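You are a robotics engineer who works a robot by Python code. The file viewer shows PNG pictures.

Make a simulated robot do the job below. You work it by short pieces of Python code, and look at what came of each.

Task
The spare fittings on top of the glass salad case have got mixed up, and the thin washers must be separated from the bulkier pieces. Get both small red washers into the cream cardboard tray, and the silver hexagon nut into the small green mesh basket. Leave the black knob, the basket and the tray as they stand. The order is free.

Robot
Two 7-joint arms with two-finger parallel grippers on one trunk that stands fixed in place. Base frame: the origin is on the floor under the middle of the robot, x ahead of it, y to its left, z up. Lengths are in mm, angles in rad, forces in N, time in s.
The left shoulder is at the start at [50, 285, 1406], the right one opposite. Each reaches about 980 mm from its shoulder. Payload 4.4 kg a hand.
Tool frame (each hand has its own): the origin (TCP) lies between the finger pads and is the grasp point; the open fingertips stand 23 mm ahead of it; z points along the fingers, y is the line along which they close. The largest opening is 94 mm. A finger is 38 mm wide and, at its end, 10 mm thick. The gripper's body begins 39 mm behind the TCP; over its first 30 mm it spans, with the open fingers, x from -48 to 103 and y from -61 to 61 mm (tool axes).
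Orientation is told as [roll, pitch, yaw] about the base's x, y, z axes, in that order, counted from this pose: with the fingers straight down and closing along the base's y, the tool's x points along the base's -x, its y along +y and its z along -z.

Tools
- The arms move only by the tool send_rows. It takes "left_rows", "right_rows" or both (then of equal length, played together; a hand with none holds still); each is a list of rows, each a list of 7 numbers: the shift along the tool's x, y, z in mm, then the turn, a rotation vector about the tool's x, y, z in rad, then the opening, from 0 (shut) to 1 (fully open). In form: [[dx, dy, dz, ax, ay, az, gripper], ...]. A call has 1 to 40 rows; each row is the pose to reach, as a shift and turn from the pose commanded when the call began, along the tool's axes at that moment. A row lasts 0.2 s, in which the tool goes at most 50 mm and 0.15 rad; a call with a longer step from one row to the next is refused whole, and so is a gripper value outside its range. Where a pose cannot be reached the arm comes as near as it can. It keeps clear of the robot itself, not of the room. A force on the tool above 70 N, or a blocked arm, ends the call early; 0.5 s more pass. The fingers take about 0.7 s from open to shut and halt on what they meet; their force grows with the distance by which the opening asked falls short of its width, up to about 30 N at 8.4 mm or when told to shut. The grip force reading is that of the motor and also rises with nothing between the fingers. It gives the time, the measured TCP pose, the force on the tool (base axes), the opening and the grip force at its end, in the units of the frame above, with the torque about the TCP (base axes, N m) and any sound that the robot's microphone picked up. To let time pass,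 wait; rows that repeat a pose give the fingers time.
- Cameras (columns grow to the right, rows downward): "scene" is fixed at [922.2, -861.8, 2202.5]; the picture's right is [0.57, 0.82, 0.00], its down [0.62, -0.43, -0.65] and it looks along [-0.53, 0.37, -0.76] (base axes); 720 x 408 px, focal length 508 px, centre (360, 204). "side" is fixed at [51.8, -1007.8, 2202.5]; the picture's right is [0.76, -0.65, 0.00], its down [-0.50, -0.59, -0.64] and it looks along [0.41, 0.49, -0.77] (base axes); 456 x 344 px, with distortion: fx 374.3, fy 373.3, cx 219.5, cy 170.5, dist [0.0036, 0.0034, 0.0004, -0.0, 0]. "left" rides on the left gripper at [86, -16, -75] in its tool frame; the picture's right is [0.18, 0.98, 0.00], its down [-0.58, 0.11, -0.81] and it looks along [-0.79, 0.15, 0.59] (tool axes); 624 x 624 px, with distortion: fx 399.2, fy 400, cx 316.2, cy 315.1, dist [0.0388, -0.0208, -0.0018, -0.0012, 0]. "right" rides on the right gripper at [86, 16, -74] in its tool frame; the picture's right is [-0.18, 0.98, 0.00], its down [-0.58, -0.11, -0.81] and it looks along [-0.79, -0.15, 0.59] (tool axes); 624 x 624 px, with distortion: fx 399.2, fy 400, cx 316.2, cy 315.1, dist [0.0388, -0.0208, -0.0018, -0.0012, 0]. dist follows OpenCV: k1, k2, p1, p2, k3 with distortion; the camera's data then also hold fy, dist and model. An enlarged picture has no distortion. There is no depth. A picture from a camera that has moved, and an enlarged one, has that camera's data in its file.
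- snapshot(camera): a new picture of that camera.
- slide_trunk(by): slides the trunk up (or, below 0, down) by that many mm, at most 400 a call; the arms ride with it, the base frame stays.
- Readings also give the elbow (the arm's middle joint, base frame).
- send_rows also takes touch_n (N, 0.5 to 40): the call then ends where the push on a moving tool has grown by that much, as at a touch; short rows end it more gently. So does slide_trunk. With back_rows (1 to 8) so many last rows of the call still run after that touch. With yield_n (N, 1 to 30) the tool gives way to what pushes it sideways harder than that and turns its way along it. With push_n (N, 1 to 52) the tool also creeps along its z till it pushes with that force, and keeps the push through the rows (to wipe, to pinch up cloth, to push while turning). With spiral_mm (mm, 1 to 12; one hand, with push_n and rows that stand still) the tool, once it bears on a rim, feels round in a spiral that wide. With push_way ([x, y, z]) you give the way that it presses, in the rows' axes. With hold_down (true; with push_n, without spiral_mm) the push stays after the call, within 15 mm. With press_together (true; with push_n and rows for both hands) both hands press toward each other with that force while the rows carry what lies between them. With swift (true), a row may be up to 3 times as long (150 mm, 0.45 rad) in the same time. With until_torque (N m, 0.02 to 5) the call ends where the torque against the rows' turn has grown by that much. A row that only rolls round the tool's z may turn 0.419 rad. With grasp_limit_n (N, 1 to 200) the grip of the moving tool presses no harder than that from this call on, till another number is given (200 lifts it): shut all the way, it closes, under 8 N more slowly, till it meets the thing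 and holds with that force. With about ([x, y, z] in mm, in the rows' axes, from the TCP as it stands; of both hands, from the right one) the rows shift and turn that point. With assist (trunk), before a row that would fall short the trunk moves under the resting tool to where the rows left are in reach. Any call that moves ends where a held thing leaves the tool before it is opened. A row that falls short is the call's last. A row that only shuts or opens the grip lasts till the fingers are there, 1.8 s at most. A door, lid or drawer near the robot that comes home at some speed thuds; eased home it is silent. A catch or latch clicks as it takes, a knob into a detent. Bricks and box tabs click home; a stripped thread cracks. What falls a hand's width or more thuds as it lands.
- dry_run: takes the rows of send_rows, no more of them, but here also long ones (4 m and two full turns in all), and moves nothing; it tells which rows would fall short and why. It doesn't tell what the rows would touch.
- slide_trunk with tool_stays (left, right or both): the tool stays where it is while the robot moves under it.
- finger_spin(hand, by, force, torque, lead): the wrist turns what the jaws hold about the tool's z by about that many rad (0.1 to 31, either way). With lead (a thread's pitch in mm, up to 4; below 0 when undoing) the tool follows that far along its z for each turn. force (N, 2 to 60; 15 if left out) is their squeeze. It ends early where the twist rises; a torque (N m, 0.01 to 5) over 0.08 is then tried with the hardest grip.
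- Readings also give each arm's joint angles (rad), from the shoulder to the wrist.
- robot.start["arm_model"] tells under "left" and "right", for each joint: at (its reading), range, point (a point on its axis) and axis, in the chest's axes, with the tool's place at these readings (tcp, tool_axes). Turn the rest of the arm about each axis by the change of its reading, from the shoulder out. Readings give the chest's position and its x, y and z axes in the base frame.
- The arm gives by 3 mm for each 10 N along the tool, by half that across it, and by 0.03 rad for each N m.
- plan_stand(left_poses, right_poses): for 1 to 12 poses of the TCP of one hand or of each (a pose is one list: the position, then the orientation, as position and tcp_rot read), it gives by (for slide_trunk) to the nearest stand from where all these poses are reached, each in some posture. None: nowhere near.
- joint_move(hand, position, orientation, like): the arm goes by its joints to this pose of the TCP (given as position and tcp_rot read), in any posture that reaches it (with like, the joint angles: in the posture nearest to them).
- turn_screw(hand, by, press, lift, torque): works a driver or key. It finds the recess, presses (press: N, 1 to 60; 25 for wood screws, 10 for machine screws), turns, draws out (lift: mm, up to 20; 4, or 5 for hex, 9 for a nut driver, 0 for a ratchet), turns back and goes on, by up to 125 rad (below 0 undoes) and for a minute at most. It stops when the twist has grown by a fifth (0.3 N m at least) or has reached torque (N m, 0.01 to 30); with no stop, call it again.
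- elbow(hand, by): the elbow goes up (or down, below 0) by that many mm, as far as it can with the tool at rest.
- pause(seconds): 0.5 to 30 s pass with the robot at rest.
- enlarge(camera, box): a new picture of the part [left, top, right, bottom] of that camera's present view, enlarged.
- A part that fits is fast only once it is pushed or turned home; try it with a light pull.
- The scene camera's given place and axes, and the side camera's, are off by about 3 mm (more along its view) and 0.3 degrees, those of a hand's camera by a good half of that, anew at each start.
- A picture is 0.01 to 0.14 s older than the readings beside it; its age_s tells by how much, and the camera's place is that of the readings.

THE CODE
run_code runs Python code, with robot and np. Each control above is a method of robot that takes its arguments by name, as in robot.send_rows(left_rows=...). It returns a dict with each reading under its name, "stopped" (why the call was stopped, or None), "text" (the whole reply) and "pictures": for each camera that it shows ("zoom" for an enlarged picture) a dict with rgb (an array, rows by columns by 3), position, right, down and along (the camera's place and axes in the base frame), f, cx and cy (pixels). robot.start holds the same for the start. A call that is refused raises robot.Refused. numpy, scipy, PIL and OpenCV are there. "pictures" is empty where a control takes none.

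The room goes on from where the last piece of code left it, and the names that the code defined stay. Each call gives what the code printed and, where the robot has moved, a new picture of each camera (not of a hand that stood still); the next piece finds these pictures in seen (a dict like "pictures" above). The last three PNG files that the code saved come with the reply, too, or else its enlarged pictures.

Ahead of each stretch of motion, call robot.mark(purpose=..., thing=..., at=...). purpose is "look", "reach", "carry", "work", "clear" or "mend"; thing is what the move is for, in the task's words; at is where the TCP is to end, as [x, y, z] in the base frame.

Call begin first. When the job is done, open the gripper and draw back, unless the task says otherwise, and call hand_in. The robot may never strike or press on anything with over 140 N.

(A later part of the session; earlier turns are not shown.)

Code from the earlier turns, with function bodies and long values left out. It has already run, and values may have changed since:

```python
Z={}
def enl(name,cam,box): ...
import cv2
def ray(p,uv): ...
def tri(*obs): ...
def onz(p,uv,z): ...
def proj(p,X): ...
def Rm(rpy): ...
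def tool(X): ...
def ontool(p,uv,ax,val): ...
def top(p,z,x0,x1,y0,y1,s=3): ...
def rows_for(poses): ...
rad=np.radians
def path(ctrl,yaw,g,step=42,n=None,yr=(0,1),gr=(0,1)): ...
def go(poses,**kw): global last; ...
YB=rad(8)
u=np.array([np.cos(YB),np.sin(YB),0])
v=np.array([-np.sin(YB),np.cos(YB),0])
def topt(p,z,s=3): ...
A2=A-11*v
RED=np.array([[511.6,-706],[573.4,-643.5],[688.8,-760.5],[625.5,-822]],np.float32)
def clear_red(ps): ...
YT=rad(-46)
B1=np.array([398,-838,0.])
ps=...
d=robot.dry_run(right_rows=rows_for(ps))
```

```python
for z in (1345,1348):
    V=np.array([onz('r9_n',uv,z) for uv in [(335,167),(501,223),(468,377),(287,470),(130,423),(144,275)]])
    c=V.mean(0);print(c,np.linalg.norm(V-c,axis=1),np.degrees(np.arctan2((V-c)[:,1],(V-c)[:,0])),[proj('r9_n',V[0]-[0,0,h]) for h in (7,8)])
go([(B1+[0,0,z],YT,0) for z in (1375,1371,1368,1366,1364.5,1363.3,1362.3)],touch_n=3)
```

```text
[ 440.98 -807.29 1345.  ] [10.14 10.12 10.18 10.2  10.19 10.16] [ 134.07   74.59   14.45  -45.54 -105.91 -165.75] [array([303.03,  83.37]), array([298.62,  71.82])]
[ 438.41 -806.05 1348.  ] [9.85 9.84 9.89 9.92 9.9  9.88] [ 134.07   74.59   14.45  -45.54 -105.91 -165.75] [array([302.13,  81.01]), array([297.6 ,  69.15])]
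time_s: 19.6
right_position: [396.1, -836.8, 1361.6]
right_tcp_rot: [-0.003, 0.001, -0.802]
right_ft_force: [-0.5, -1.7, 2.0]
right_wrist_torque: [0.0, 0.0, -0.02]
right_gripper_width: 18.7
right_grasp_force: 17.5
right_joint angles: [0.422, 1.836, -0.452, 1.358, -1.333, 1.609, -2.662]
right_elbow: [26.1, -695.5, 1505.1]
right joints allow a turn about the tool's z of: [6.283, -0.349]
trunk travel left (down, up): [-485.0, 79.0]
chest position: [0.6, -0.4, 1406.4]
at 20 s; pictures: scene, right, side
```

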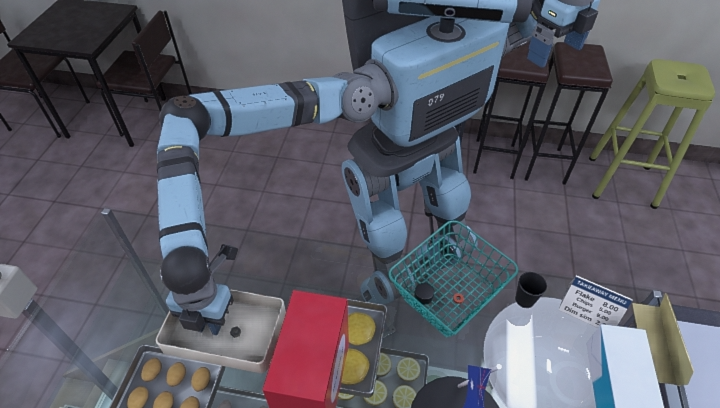

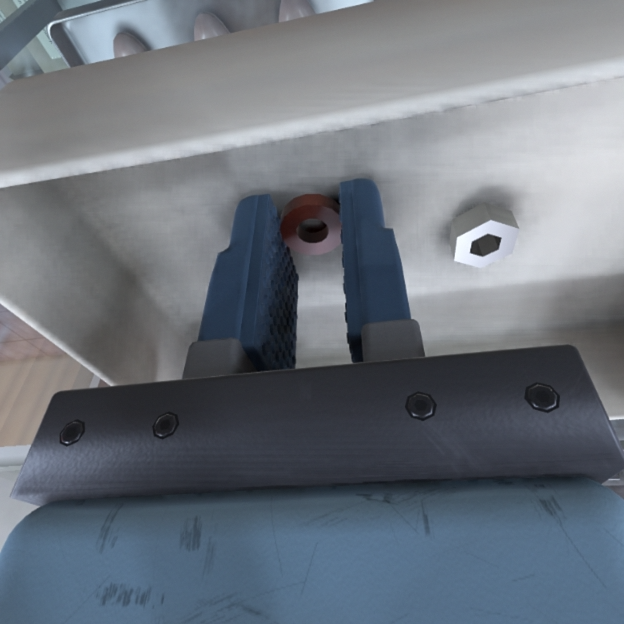

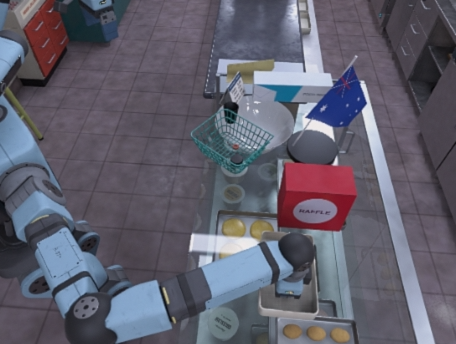

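```python
Z['r10']=seen['right']
n=onz('r10',(486,245),1346.7);print(n,tri(('r9',(475,212)),('r10',(486,245))))
ty=Rm([0,0,YT])[:,1]
N=n-1.5*ty;N[2]=0;print(N)
G4=33/94
robot.mark(purpose='clear',thing='first small red washer',at=[398,-838,1380])
go([(B1+[0,0,1363.3],YT,26/94),(B1+[0,0,1363.3],YT,G4)])
robot.mark(purpose='reach',thing='silver hexagon nut',at=[float(N[0]),float(N[1]),1364])
ps=path([B1+[0,0,1380],B1+[0,0,1394],N+[0,0,1394],N+[0,0,1385],N+[0,0,1375]],YT,G4,n=8)
go(ps)
```

```text
[ 440.19 -806.05 1346.7 ] (array([ 437.03, -804.84, 1349.72]), [0.3, 0.3])
[ 439.11 -807.09    0.  ]
time_s: 20.3
right_position: [396.1, -836.7, 1361.4]
right_tcp_rot: [-0.003, 0.003, -0.802]
right_ft_force: [0.5, 0.1, -0.3]
right_wrist_torque: [0.06, 0.05, 0.0]
right_gripper_width: 32.7
right_grasp_force: 0.0
right_joint angles: [0.422, 1.836, -0.452, 1.36, -1.333, 1.609, -2.662]
right_elbow: [26.1, -695.5, 1505.1]
right joints allow a turn about the tool's z of: [6.283, -0.349]
trunk travel left (down, up): [-485.0, 79.0]
chest position: [0.7, -0.6, 1406.4]
time_s: 22.2
right_position: [439.1, -806.8, 1374.2]
right_tcp_rot: [-0.003, 0.001, -0.802]
right_ft_force: [0.7, 0.1, -1.1]
right_wrist_torque: [0.01, -0.03, 0.0]
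right_gripper_width: 32.7
right_grasp_force: 0.0
right_joint angles: [0.154, 1.778, -0.098, 1.358, -1.382, 1.674, -2.571]
right_elbow: [58.5, -696.0, 1494.0]
right joints allow a turn about the tool's z of: [6.109, -0.349]
trunk travel left (down, up): [-485.0, 79.0]
chest position: [0.6, -0.8, 1406.4]
at 22 s; pictures: scene, right, side
```

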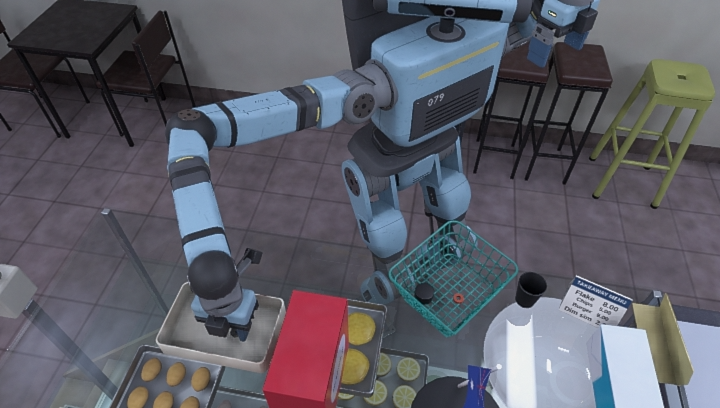

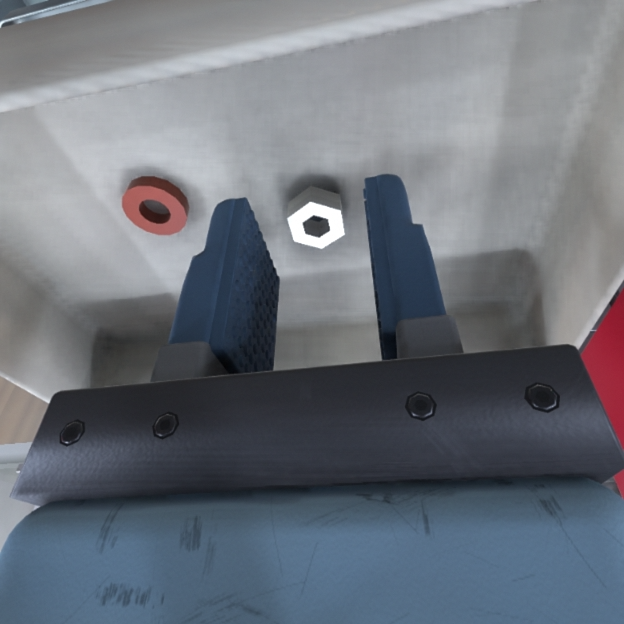

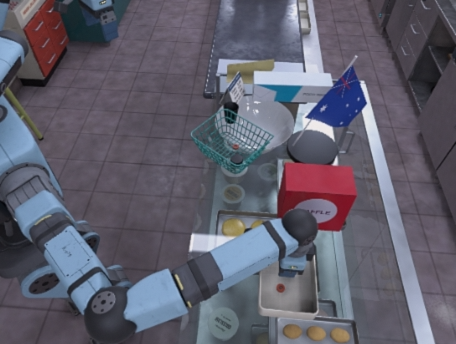

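```python
r=go([(N+[0,0,z],YT,G4) for z in (1371,1367,1364.8,1363.8)],touch_n=3)
if not r['stopped']:
    go([(N+[0,0,1363.8],YT,w/94) for w in (24,14,0)])
```

```text
time_s: 23.3
right_position: [438.3, -805.0, 1361.3]
right_tcp_rot: [-0.003, 0.001, -0.802]
right_ft_force: [0.1, -0.3, -0.4]
right_wrist_torque: [-0.01, -0.01, 0.04]
right_gripper_width: 32.7
right_grasp_force: 0.1
right_joint angles: [0.173, 1.768, -0.129, 1.367, -1.391, 1.66, -2.567]
right_elbow: [54.4, -696.8, 1489.8]
right joints allow a turn about the tool's z of: [6.109, -0.349]
trunk travel left (down, up): [-485.0, 79.0]
chest position: [0.7, -0.6, 1406.4]
time_s: 24.7
right_position: [438.4, -805.0, 1361.2]
right_tcp_rot: [-0.003, 0.001, -0.802]
right_ft_force: [-0.1, 0.3, -0.2]
right_mean force: [-0.1, -0.13, 0.16]
right_wrist_torque: [0.01, -0.03, 0.02]
right_gripper_width: 19.0
right_grasp_force: 16.4
right_joint angles: [0.173, 1.768, -0.129, 1.367, -1.391, 1.66, -2.567]
right_elbow: [56.1, -695.3, 1486.9]
right joints allow a turn about the tool's z of: [6.109, -0.349]
trunk travel left (down, up): [-485.0, 79.0]
chest position: [0.7, -0.6, 1406.4]
at 25 s; pictures: scene, right, side
```

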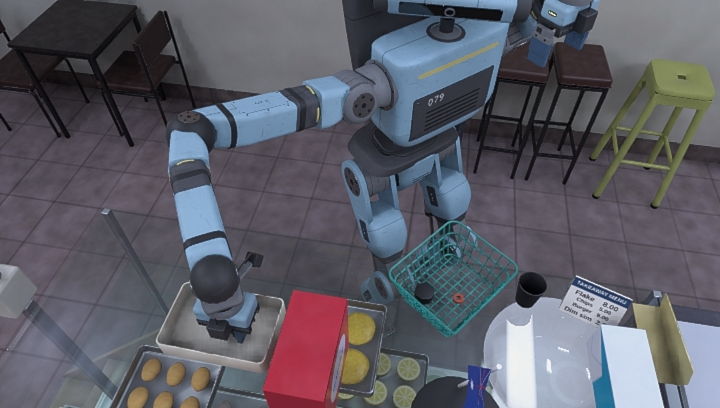

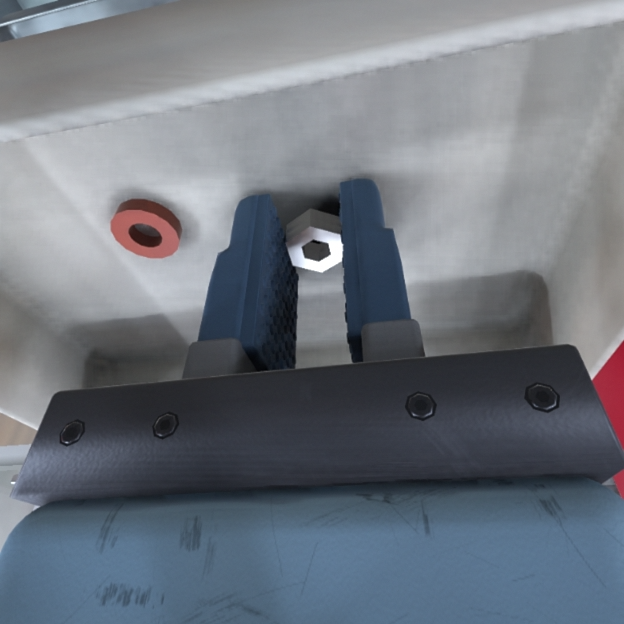

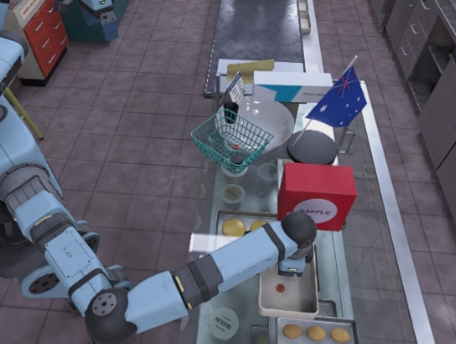

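```python
print('sign',tri(('scene0',(576,276)),('si_f',(19,104))),tri(('scene0',(634,300)),('si_f',(43,68))))
O=np.array([576.8,-392.8,0]);YC=rad(-82)
C=O+14*u+5*v;print(C)
ps=path([N+[0,0,1405],N+[0,0,1445],[415,-765,1490],[420,-620,1515],[545,-430,1515],C+[0,0,1480],C+[0,0,1430],C+[0,0,1380]],YC,0,yr=(.2,.8))
print(len(ps),clear_red(ps));print(np.array([[*p,y] for p,y,g in ps]))
d=robot.dry_run(right_rows=rows_for(ps));print(d['text'])
sg=tri(('scene0',(576,276)),('si_f',(19,104)))[0]
if 'every row' in d['text'] and clear_red(ps)>35 and np.hypot(sg[0]-610,sg[1]+280)>60:
    robot.mark(purpose='carry',thing='silver hexagon nut',at=[float(C[0]),float(C[1]),1364])
    go(ps)
```

```text
sign (array([ 733.2 , -247.23, 1409.07]), [2.1, 2.1]) (array([ 824.91, -202.22, 1408.52]), [1.7, 1.7])
[ 589.97 -385.9     0.  ]
19 48.993483359361456
[[ 439.11 -807.09 1372.07   -0.8 ]
 [ 439.02 -806.93 1394.11   -0.8 ]
 [ 437.29 -803.91 1429.7    -0.8 ]
 [ 427.98 -785.28 1464.67   -0.8 ]
 [ 420.18 -750.82 1485.53   -0.83]
 [ 418.85 -711.26 1497.2    -0.89]
 [ 423.4  -670.88 1504.54   -0.96]
 [ 433.41 -631.08 1509.27   -1.03]
 [ 448.36 -592.67 1512.12   -1.09]
 [ 466.88 -555.75 1513.54   -1.16]
 [ 487.64 -520.01 1513.67   -1.22]
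 [ 510.02 -485.28 1512.32   -1.29]
 [ 533.66 -451.58 1508.74   -1.35]
 [ 558.32 -419.66 1500.04   -1.42]
 [ 580.81 -394.88 1477.03   -1.43]
 [ 589.07 -386.78 1437.85   -1.43]
 [ 589.92 -385.94 1404.8    -1.43]
 [ 589.97 -385.9  1385.51   -1.43]
 [ 589.97 -385.9  1380.     -1.43]]
every row is in reach
time_s: 29.0
right_position: [589.0, -385.1, 1380.1]
right_tcp_rot: [-0.001, 0.004, -1.431]
right_ft_force: [-0.7, 0.0, -0.4]
right_wrist_torque: [0.01, 0.0, 0.01]
right_gripper_width: 19.0
right_grasp_force: 16.4
right_joint angles: [-0.649, 2.363, 0.593, 1.719, -0.981, 1.295, -1.168]
right_elbow: [249.6, -571.3, 1638.8]
right joints allow a turn about the tool's z of: [4.189, -1.92]
trunk travel left (down, up): [-485.0, 79.0]
chest position: [0.6, -0.9, 1405.9]
at 29 s; pictures: scene, right, side
```

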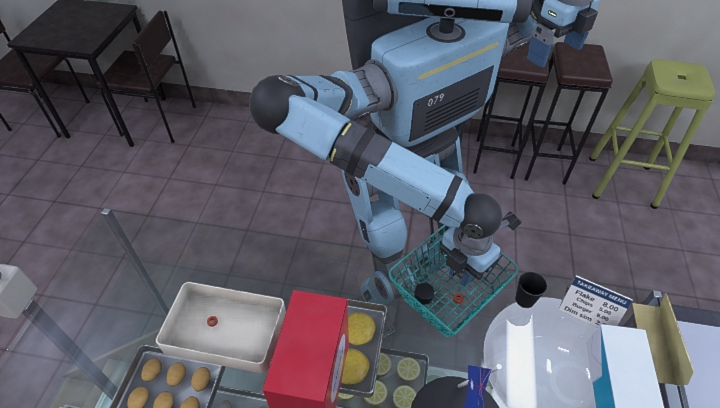

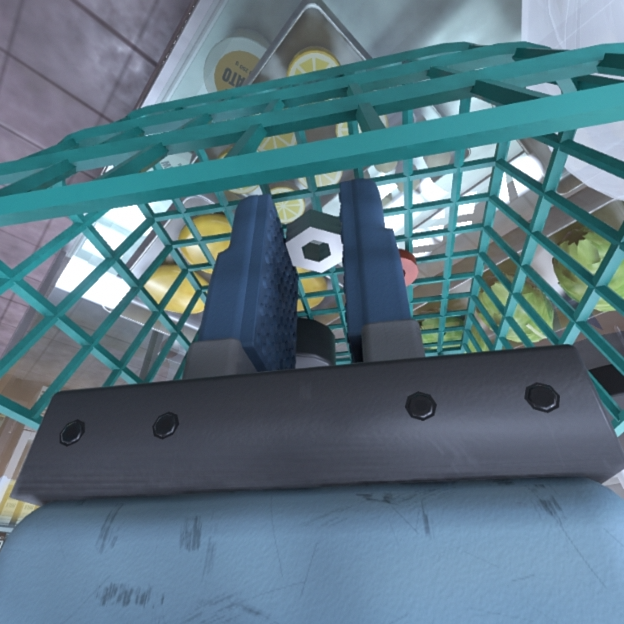

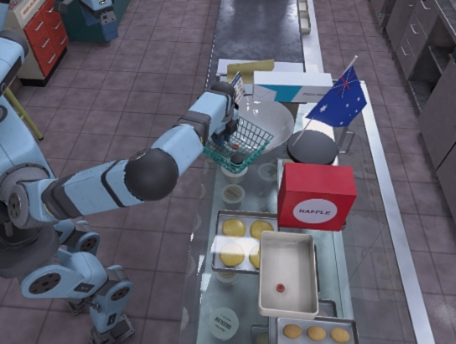

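```python
Z['r11']=seen['right'];Pn=np.array(last['right_position']);Rn=Rm(last['right_tcp_rot'])
E=[Rn.T@(onz('r11',uv,1339)-Pn) for uv in [(497,165),(486,226),(476,280),(157,220),(190,272)]]
print(np.array(E))
if min(e[1] for e in E[:3])>53 and max(e[1] for e in E[3:])<-49:
    go([(C+[0,0,z],YC,0) for z in (1376.5,1373,1370.5,1368,1366,1364.5,1363.4)],touch_n=3)
```

```text
[[  2.15  58.3   41.05]
 [-23.22  58.78  40.95]
 [-53.57  59.21  40.83]
 [  1.55 -58.86  41.17]
 [-26.29 -59.13  41.05]]
time_s: 30.7
right_position: [589.2, -385.2, 1362.4]
right_tcp_rot: [-0.001, 0.004, -1.431]
right_ft_force: [-0.4, 0.1, -0.2]
right_wrist_torque: [-0.01, 0.04, 0.01]
right_gripper_width: 19.0
right_grasp_force: 16.7
right_joint angles: [-0.67, 2.361, 0.583, 1.731, -0.995, 1.264, -1.161]
right_elbow: [253.4, -572.5, 1635.4]
right joints allow a turn about the tool's z of: [4.189, -1.92]
trunk travel left (down, up): [-485.0, 79.0]
chest position: [0.7, -0.6, 1405.9]
at 31 s; pictures: scene, right, side
```

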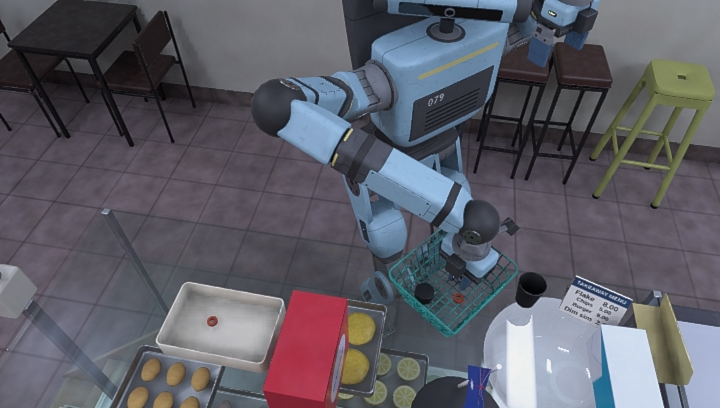

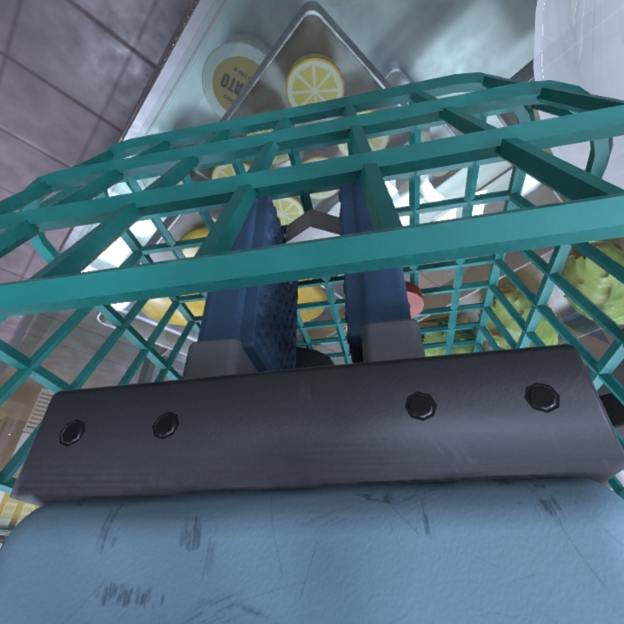

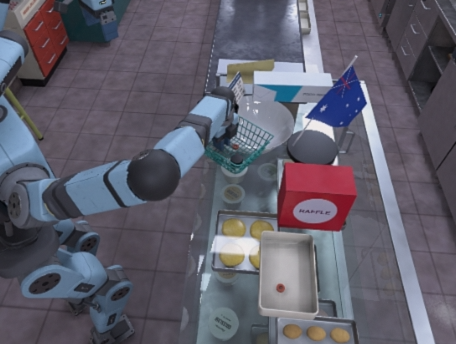

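```python
print('w2 far edge',Rn.T@(onz('r11',(417.5,270),1343.5)-Pn))
D=O+16*u-31*v;G5=70/94;print(D)
robot.mark(purpose='clear',thing='silver hexagon nut',at=[float(C[0]),float(C[1]),1380])
go([(C+[0,0,1363.2],YC,25/94),(C+[0,0,1363.4],YC,33/94)])
robot.mark(purpose='reach',thing='second small red washer',at=[float(D[0]),float(D[1]),1363])
ps=path([C+[0,0,1376],C+[0,0,1388],D+[0,0,1388],D+[0,0,1381],D+[0,0,1375]],YC,G5,n=7,gr=(0,.75))
go(ps)
Z['r12']=last['pictures'].get('right')
enl('r12_w','right',[270,110,510,350])
```

```text
w2 far edge [-37.42  33.76  36.42]
[ 596.96 -421.27    0.  ]
time_s: 31.9
right_position: [589.2, -385.2, 1362.5]
right_tcp_rot: [-0.001, 0.004, -1.431]
right_ft_force: [0.0, -0.4, 1.1]
right_wrist_torque: [0.02, -0.03, -0.03]
right_gripper_width: 32.4
right_grasp_force: 0.0
right_joint angles: [-0.67, 2.361, 0.583, 1.731, -0.995, 1.264, -1.161]
right_elbow: [253.4, -572.5, 1635.4]
right joints allow a turn about the tool's z of: [4.189, -1.92]
trunk travel left (down, up): [-485.0, 79.0]
chest position: [0.7, -0.6, 1405.9]
time_s: 33.5
right_position: [596.4, -420.8, 1376.4]
right_tcp_rot: [0.001, 0.004, -1.431]
right_ft_force: [0.2, 0.3, -0.5]
right_wrist_torque: [0.0, 0.0, 0.0]
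right_gripper_width: 69.9
right_grasp_force: 0.0
right_joint angles: [-0.651, 2.327, 0.565, 1.677, -0.997, 1.307, -1.237]
right_elbow: [242.4, -584.1, 1629.7]
right joints allow a turn about the tool's z of: [4.363, -1.745]
trunk travel left (down, up): [-485.0, 79.0]
chest position: [0.7, -0.5, 1405.9]
r12_w (624, 624, 3) {'position': array([ 600.4, -331.7, 1449.1]), 'right': array([ 1.  , -0.04,  0.  ]), 'down': array([-0.03, -0.59,  0.8 ]), 'along': array([-0.03, -0.8 , -0.6 ]), 'f': 1043.0, 'cx': 120.5, 'cy': 530.7, 'age_s': 0.033}
at 34 s; pictures: scene, right, side, r12_w.png
```

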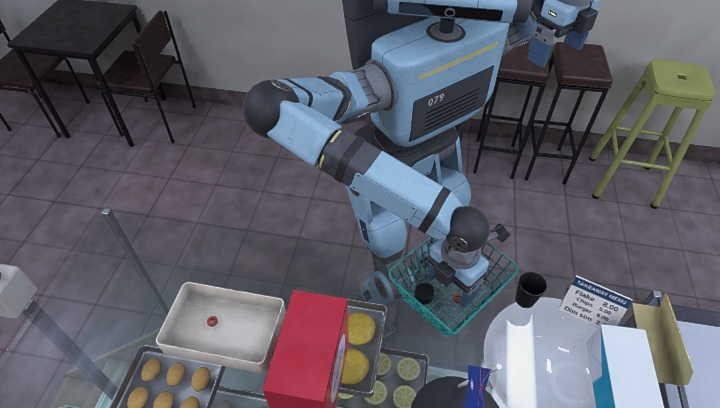

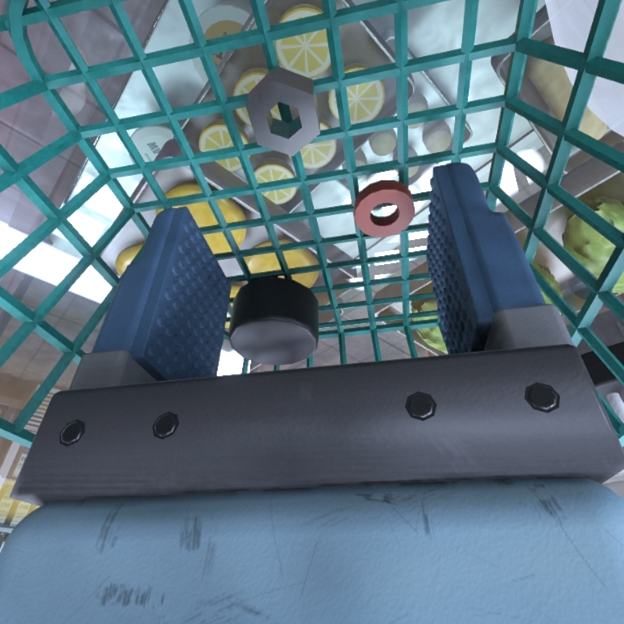

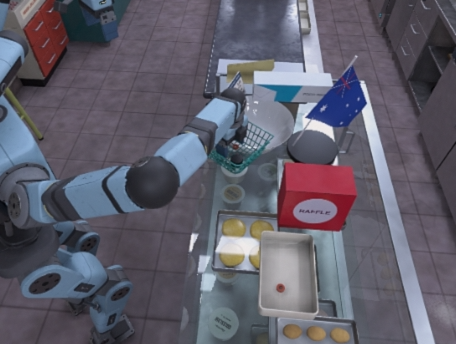

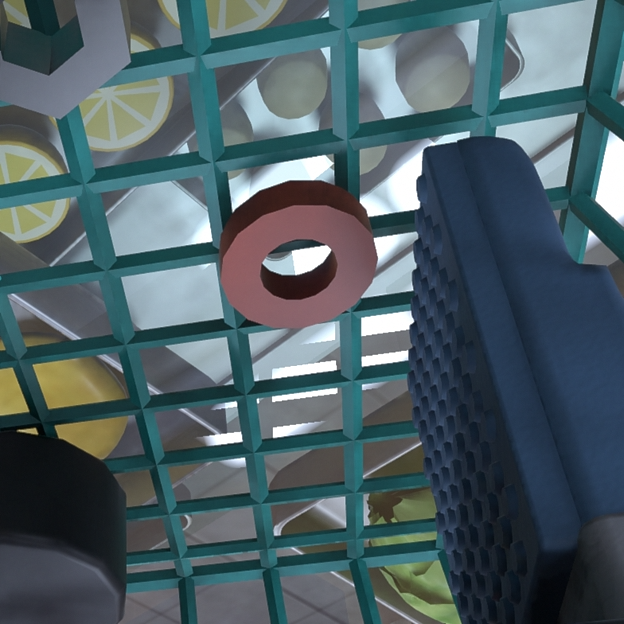

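```python
Pn=np.array(last['right_position']);Rn=Rm(last['right_tcp_rot'])
wv=Rn.T@(onz('r12_w',(299,269),1343.5)-Pn);kn=Rn.T@(onz('r12',(275,277),1339)-Pn);nu=Rn.T@(onz('r12',(291,156),1346.5)-Pn)
print(wv,kn,nu)
if abs(wv[0])<8 and wv[1]<24.5 and kn[0]<-22 and nu[0]>22:
    go([(D+[0,0,z],YC,G5) for z in (1372.5,1370,1367.5,1365.5,1363.8,1362.6,1361.8)],touch_n=3)
```

```text
Traceback (most recent call last):
  File "code28", line 3, in <module>
    wv=Rn.T@(onz('r12_w',(299,269),1343.5)-Pn);kn=Rn.T@(onz('r12',(275,277),1339)-Pn);nu=Rn.T@(onz('r12',(291,156),1346.5)-Pn)
                                                        ~~~^^^^^^^^^^^^^^^^^^^^^^
  File "code3", line 21, in onz
    o,d=ray(p,uv);return o+d*(z-o[2])/d[2]
        ~~~^^^^^^
  File "code3", line 7, in ray
    f=p['f'];fy=p.get('fy',f)
      ~^^^^^
TypeError: 'NoneType' object is not subscriptable
at 34 s; pictures: none, as the robot has not moved
```

```python
Z['r12']=robot.snapshot(camera='right')['pictures']['right']
wv=Rn.T@(onz('r12_w',(299,269),1343.5)-Pn);kn=Rn.T@(onz('r12',(275,277),1339)-Pn);nu=Rn.T@(onz('r12',(291,156),1346.5)-Pn)
print(wv,kn,nu)
if abs(wv[0])<8 and wv[1]<24.5 and kn[0]<-22 and nu[0]>22:
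    go([(D+[0,0,z],YC,G5) for z in (1372.5,1370,1367.5,1365.5,1363.8,1362.6,1361.8)],touch_n=3)
```

```text
[-1.86 23.11 32.92] [-29.71 -22.27  37.26] [25.96 -1.95 30.  ]
time_s: 35.1
right_position: [596.9, -419.5, 1361.8]
right_tcp_rot: [-0.001, 0.004, -1.431]
right_ft_force: [0.4, 0.5, 0.6]
right_wrist_torque: [-0.01, 0.01, -0.05]
right_gripper_width: 69.9
right_grasp_force: 0.1
right_joint angles: [-0.667, 2.323, 0.557, 1.686, -1.007, 1.283, -1.232]
right_elbow: [248.4, -583.5, 1625.8]
right joints allow a turn about the tool's z of: [4.363, -1.745]
trunk travel left (down, up): [-485.0, 79.0]
chest position: [0.7, -0.6, 1405.9]
at 35 s; pictures: scene, right, side
```

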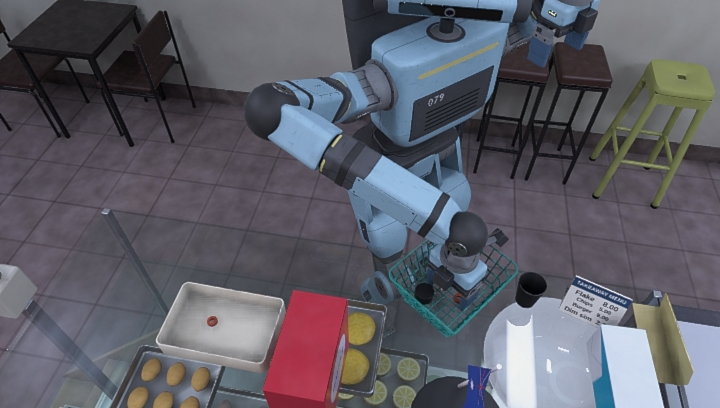

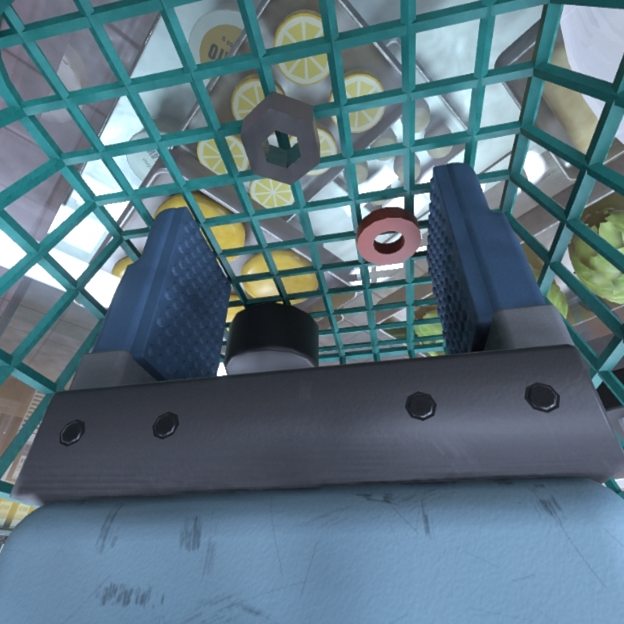

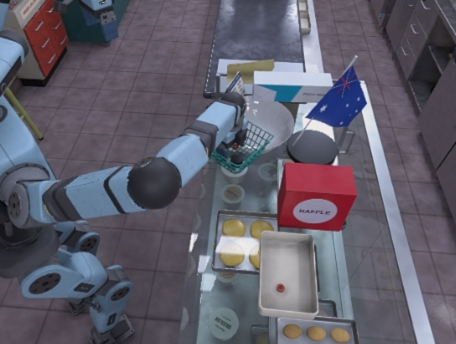

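```python
go([(D+[0,0,1362.1],YC,w/94) for w in (63,55,47,39,31,23,15,0)],grasp_limit_n=18)
enl('r13_w','right',[195,110,435,350])
```

```text
time_s: 38.3
right_position: [596.8, -419.4, 1361.9]
right_tcp_rot: [-0.001, 0.004, -1.431]
right_ft_force: [-0.2, 0.2, 0.1]
right_mean force: [0.22, 0.16, 0.03]
right_wrist_torque: [0.01, 0.01, 0.01]
right_gripper_width: 18.7
right_grasp_force: 18.2
right_joint angles: [-0.667, 2.325, 0.557, 1.688, -1.007, 1.283, -1.23]
right_elbow: [248.4, -583.5, 1625.8]
right joints allow a turn about the tool's z of: [4.363, -1.745]
trunk travel left (down, up): [-485.0, 79.0]
chest position: [0.7, -0.6, 1405.9]
r13_w (624, 624, 3) {'position': array([ 600.2, -331.4, 1436.3]), 'right': array([ 1.  , -0.04,  0.  ]), 'down': array([-0.03, -0.59,  0.8 ]), 'along': array([-0.03, -0.8 , -0.59]), 'f': 1041.3, 'cx': 314.7, 'cy': 530.5, 'age_s': 0.025}
at 38 s; pictures: scene, right, side, r13_w.png
```

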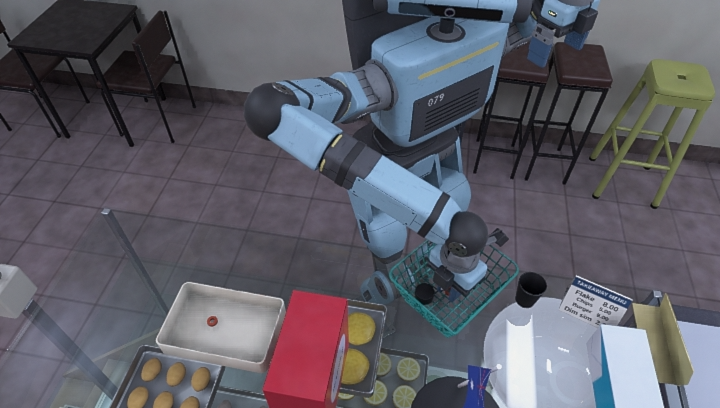

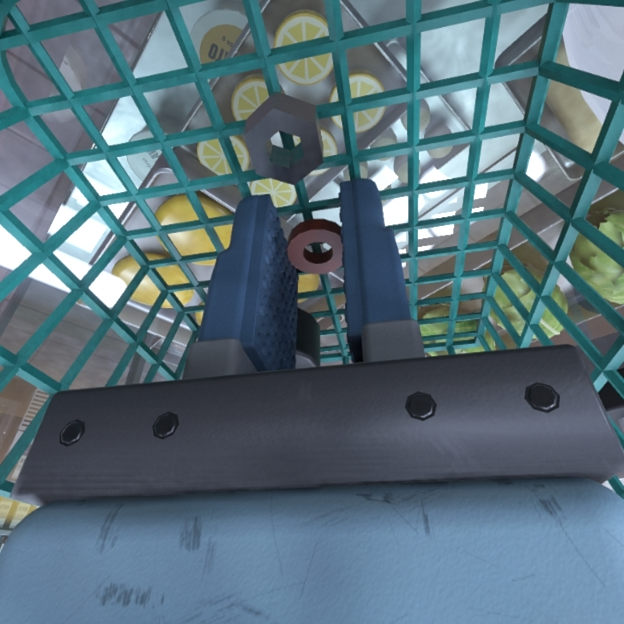

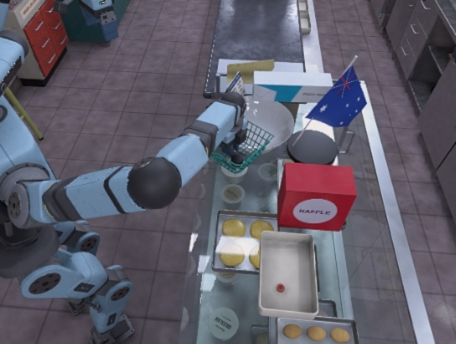

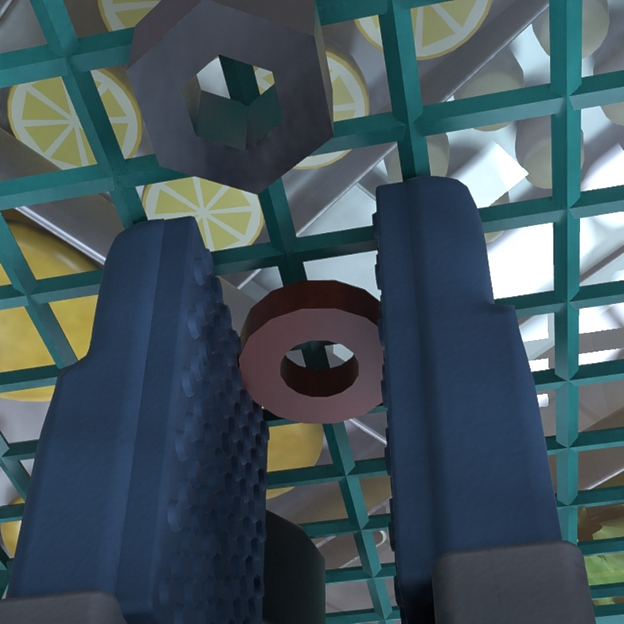

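```python
B2=np.array([432,-806,0.])
ps=path([D+[0,0,1420],D+[0,0,1475],[555,-455,1512],[415,-610,1515],[412,-765,1492],B2+[0,0,1448],B2+[0,0,1412],B2+[0,0,1377]],YT,0,yr=(.18,.7))
print(len(ps),clear_red(ps));print(np.array([[*p,y] for p,y,g in ps[:5]]))
d=robot.dry_run(right_rows=rows_for(ps));print(d['text'])
if 'every row' in d['text'] and clear_red(ps)>35:
    robot.mark(purpose='carry',thing='second small red washer',at=[432,-806,1363])
    r=go(ps)
    if not r['stopped'] and r['right_gripper_width']>16:
        go([(B2+[0,0,z],YT,0) for z in (1373,1369.5,1367,1365.2,1364,1363.2)],touch_n=3)
```

```text
19 53.319480825833516
[[ 596.96 -421.27 1370.14   -1.43]
 [ 596.91 -421.31 1391.57   -1.43]
 [ 596.21 -421.87 1426.39   -1.43]
 [ 590.54 -426.43 1465.73   -1.43]
 [ 570.   -444.19 1494.08   -1.38]]
every row is in reach
time_s: 42.6
right_position: [430.8, -803.8, 1375.9]
right_tcp_rot: [-0.003, 0.004, -0.802]
right_ft_force: [0.0, 0.7, 0.7]
right_wrist_torque: [-0.04, 0.02, -0.02]
right_gripper_width: 18.7
right_grasp_force: 17.1
right_joint angles: [0.185, 1.85, -0.209, 1.377, -1.3, 1.611, -2.583]
right_elbow: [50.2, -693.1, 1516.4]
right joints allow a turn about the tool's z of: [6.109, -0.349]
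trunk travel left (down, up): [-485.0, 79.0]
chest position: [0.6, -0.6, 1405.7]
time_s: 44.0
right_position: [430.1, -805.6, 1364.1]
right_tcp_rot: [-0.003, 0.004, -0.802]
right_ft_force: [-0.1, -0.4, 0.6]
right_wrist_torque: [0.01, 0.02, 0.03]
right_gripper_width: 18.7
right_grasp_force: 16.9
right_joint angles: [0.195, 1.838, -0.236, 1.386, -1.309, 1.592, -2.578]
right_elbow: [49.2, -690.7, 1514.3]
right joints allow a turn about the tool's z of: [6.109, -0.349]
trunk travel left (down, up): [-485.0, 79.0]
chest position: [0.7, -0.6, 1405.7]
at 44 s; pictures: scene, right, side
```

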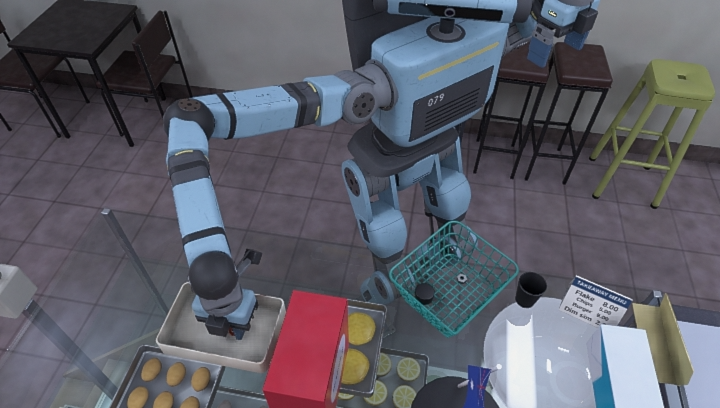

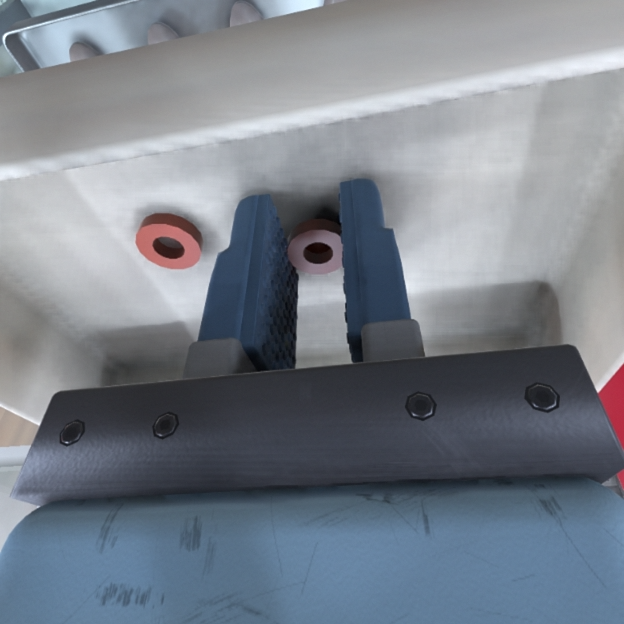

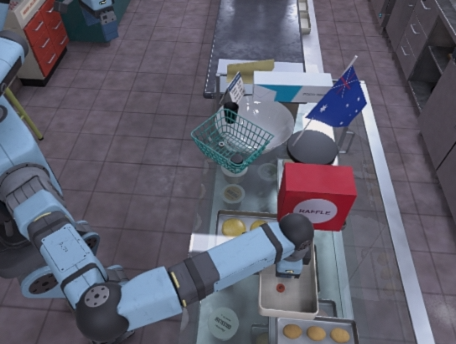

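```python
robot.mark(purpose='clear',thing='second small red washer',at=[375,-745,1560])
go([(B2+[0,0,1362.7],YT,25/94),(B2+[0,0,1363],YT,33/94)])
ps=path([B2+[0,0,1430],B2+[-5,5,1490],[375,-745,1560]],YT,1,gr=(.3,1))
d=robot.dry_run(right_rows=rows_for(ps));print(d['text'],clear_red(ps))
if 'every row' in d['text']: go(ps)
enl('f_b','scene',[380,205,530,345]);enl('f_t','scene',[140,265,360,390]);enl('f_sb','side',[185,95,285,185])
```

```text
time_s: 44.9
right_position: [431.8, -804.9, 1363.1]
right_tcp_rot: [-0.003, 0.004, -0.802]
right_ft_force: [-0.1, -0.3, -0.4]
right_wrist_torque: [0.0, -0.05, 0.01]
right_gripper_width: 32.8
right_grasp_force: 0.1
right_joint angles: [0.197, 1.838, -0.239, 1.388, -1.309, 1.59, -2.578]
right_elbow: [49.2, -690.7, 1514.3]
right joints allow a turn about the tool's z of: [6.109, -0.349]
trunk travel left (down, up): [-485.0, 79.0]
chest position: [0.7, -0.6, 1405.7]
every row is in reach 76.89486797262035
time_s: 47.2
right_position: [374.8, -745.0, 1559.9]
right_tcp_rot: [0.005, -0.001, -0.805]
right_ft_force: [0.0, 0.6, 0.1]
right_wrist_torque: [-0.02, -0.01, 0.01]
right_gripper_width: 92.1
right_grasp_force: 0.0
right_joint angles: [0.328, 2.105, -0.161, 1.433, -1.084, 1.824, -2.545]
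right_elbow: [2.3, -651.1, 1610.9]
right joints allow a turn about the tool's z of: [5.76, -0.524]
trunk travel left (down, up): [-485.0, 79.0]
chest position: [0.7, -0.9, 1405.8]
f_b (408, 720, 3) {'position': array([ 922.2, -861.8, 2202.5]), 'right': array([0.57, 0.82, 0.  ]), 'down': array([ 0.62, -0.43, -0.65]), 'along': array([-0.53,  0.37, -0.76]), 'f': 1481.5, 'cx': 83.1, 'cy': -2.9, 'age_s': 0.022}
f_t (408, 720, 3) {'position': array([ 922.2, -861.8, 2202.5]), 'right': array([0.57, 0.82, 0.  ]), 'down': array([ 0.62, -0.43, -0.65]), 'along': array([-0.53,  0.37, -0.76]), 'f': 1659.2, 'cx': 719.0, 'cy': -199.1, 'age_s': 0.022}
f_sb (347, 456, 3) {'position': array([   51.8, -1007.8,  2202.5]), 'right': array([ 0.76, -0.65,  0.  ]), 'down': array([-0.5 , -0.59, -0.64]), 'along': array([ 0.41,  0.49, -0.77]), 'f': 1437.9, 'cx': 168.3, 'cy': 290.8, 'age_s': 0.018}
at 47 s; pictures: scene, right, side, f_b.png, f_t.png, f_sb.png
```

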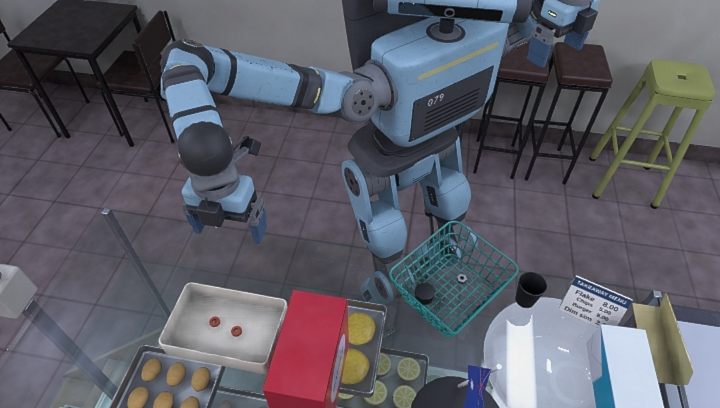

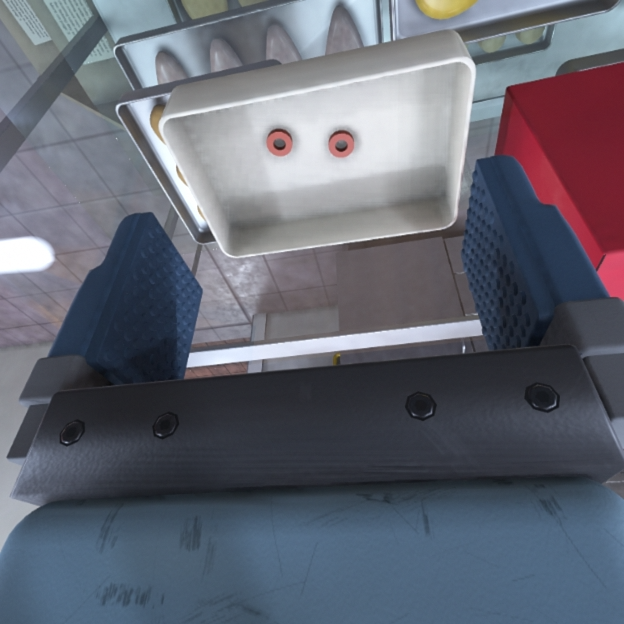

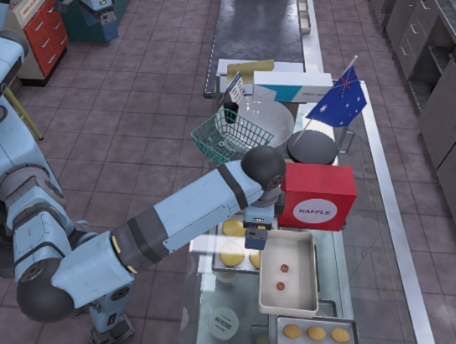

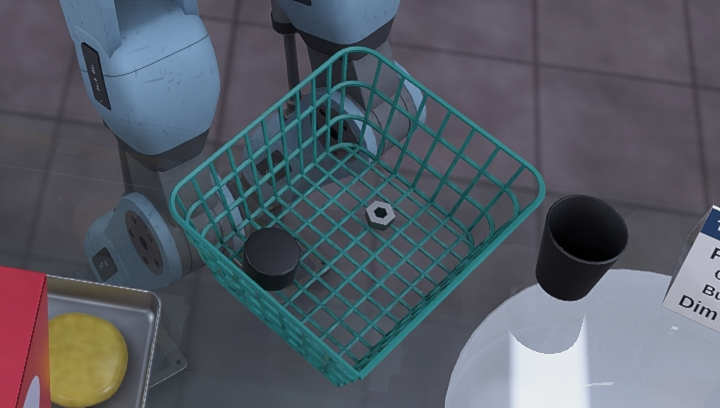

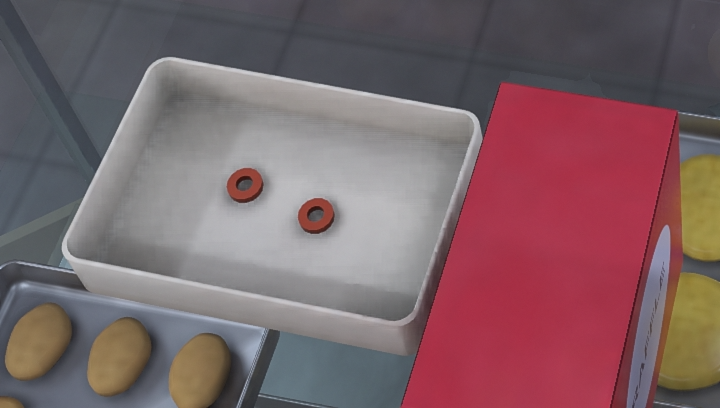

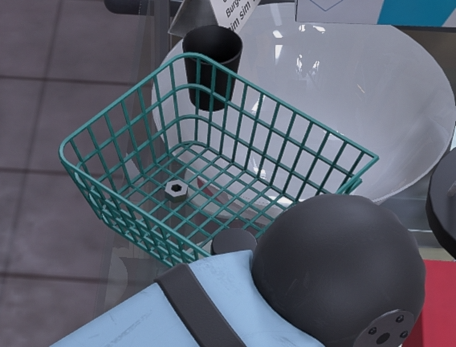

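Request:
hand_in()

```text
Handed in.
```

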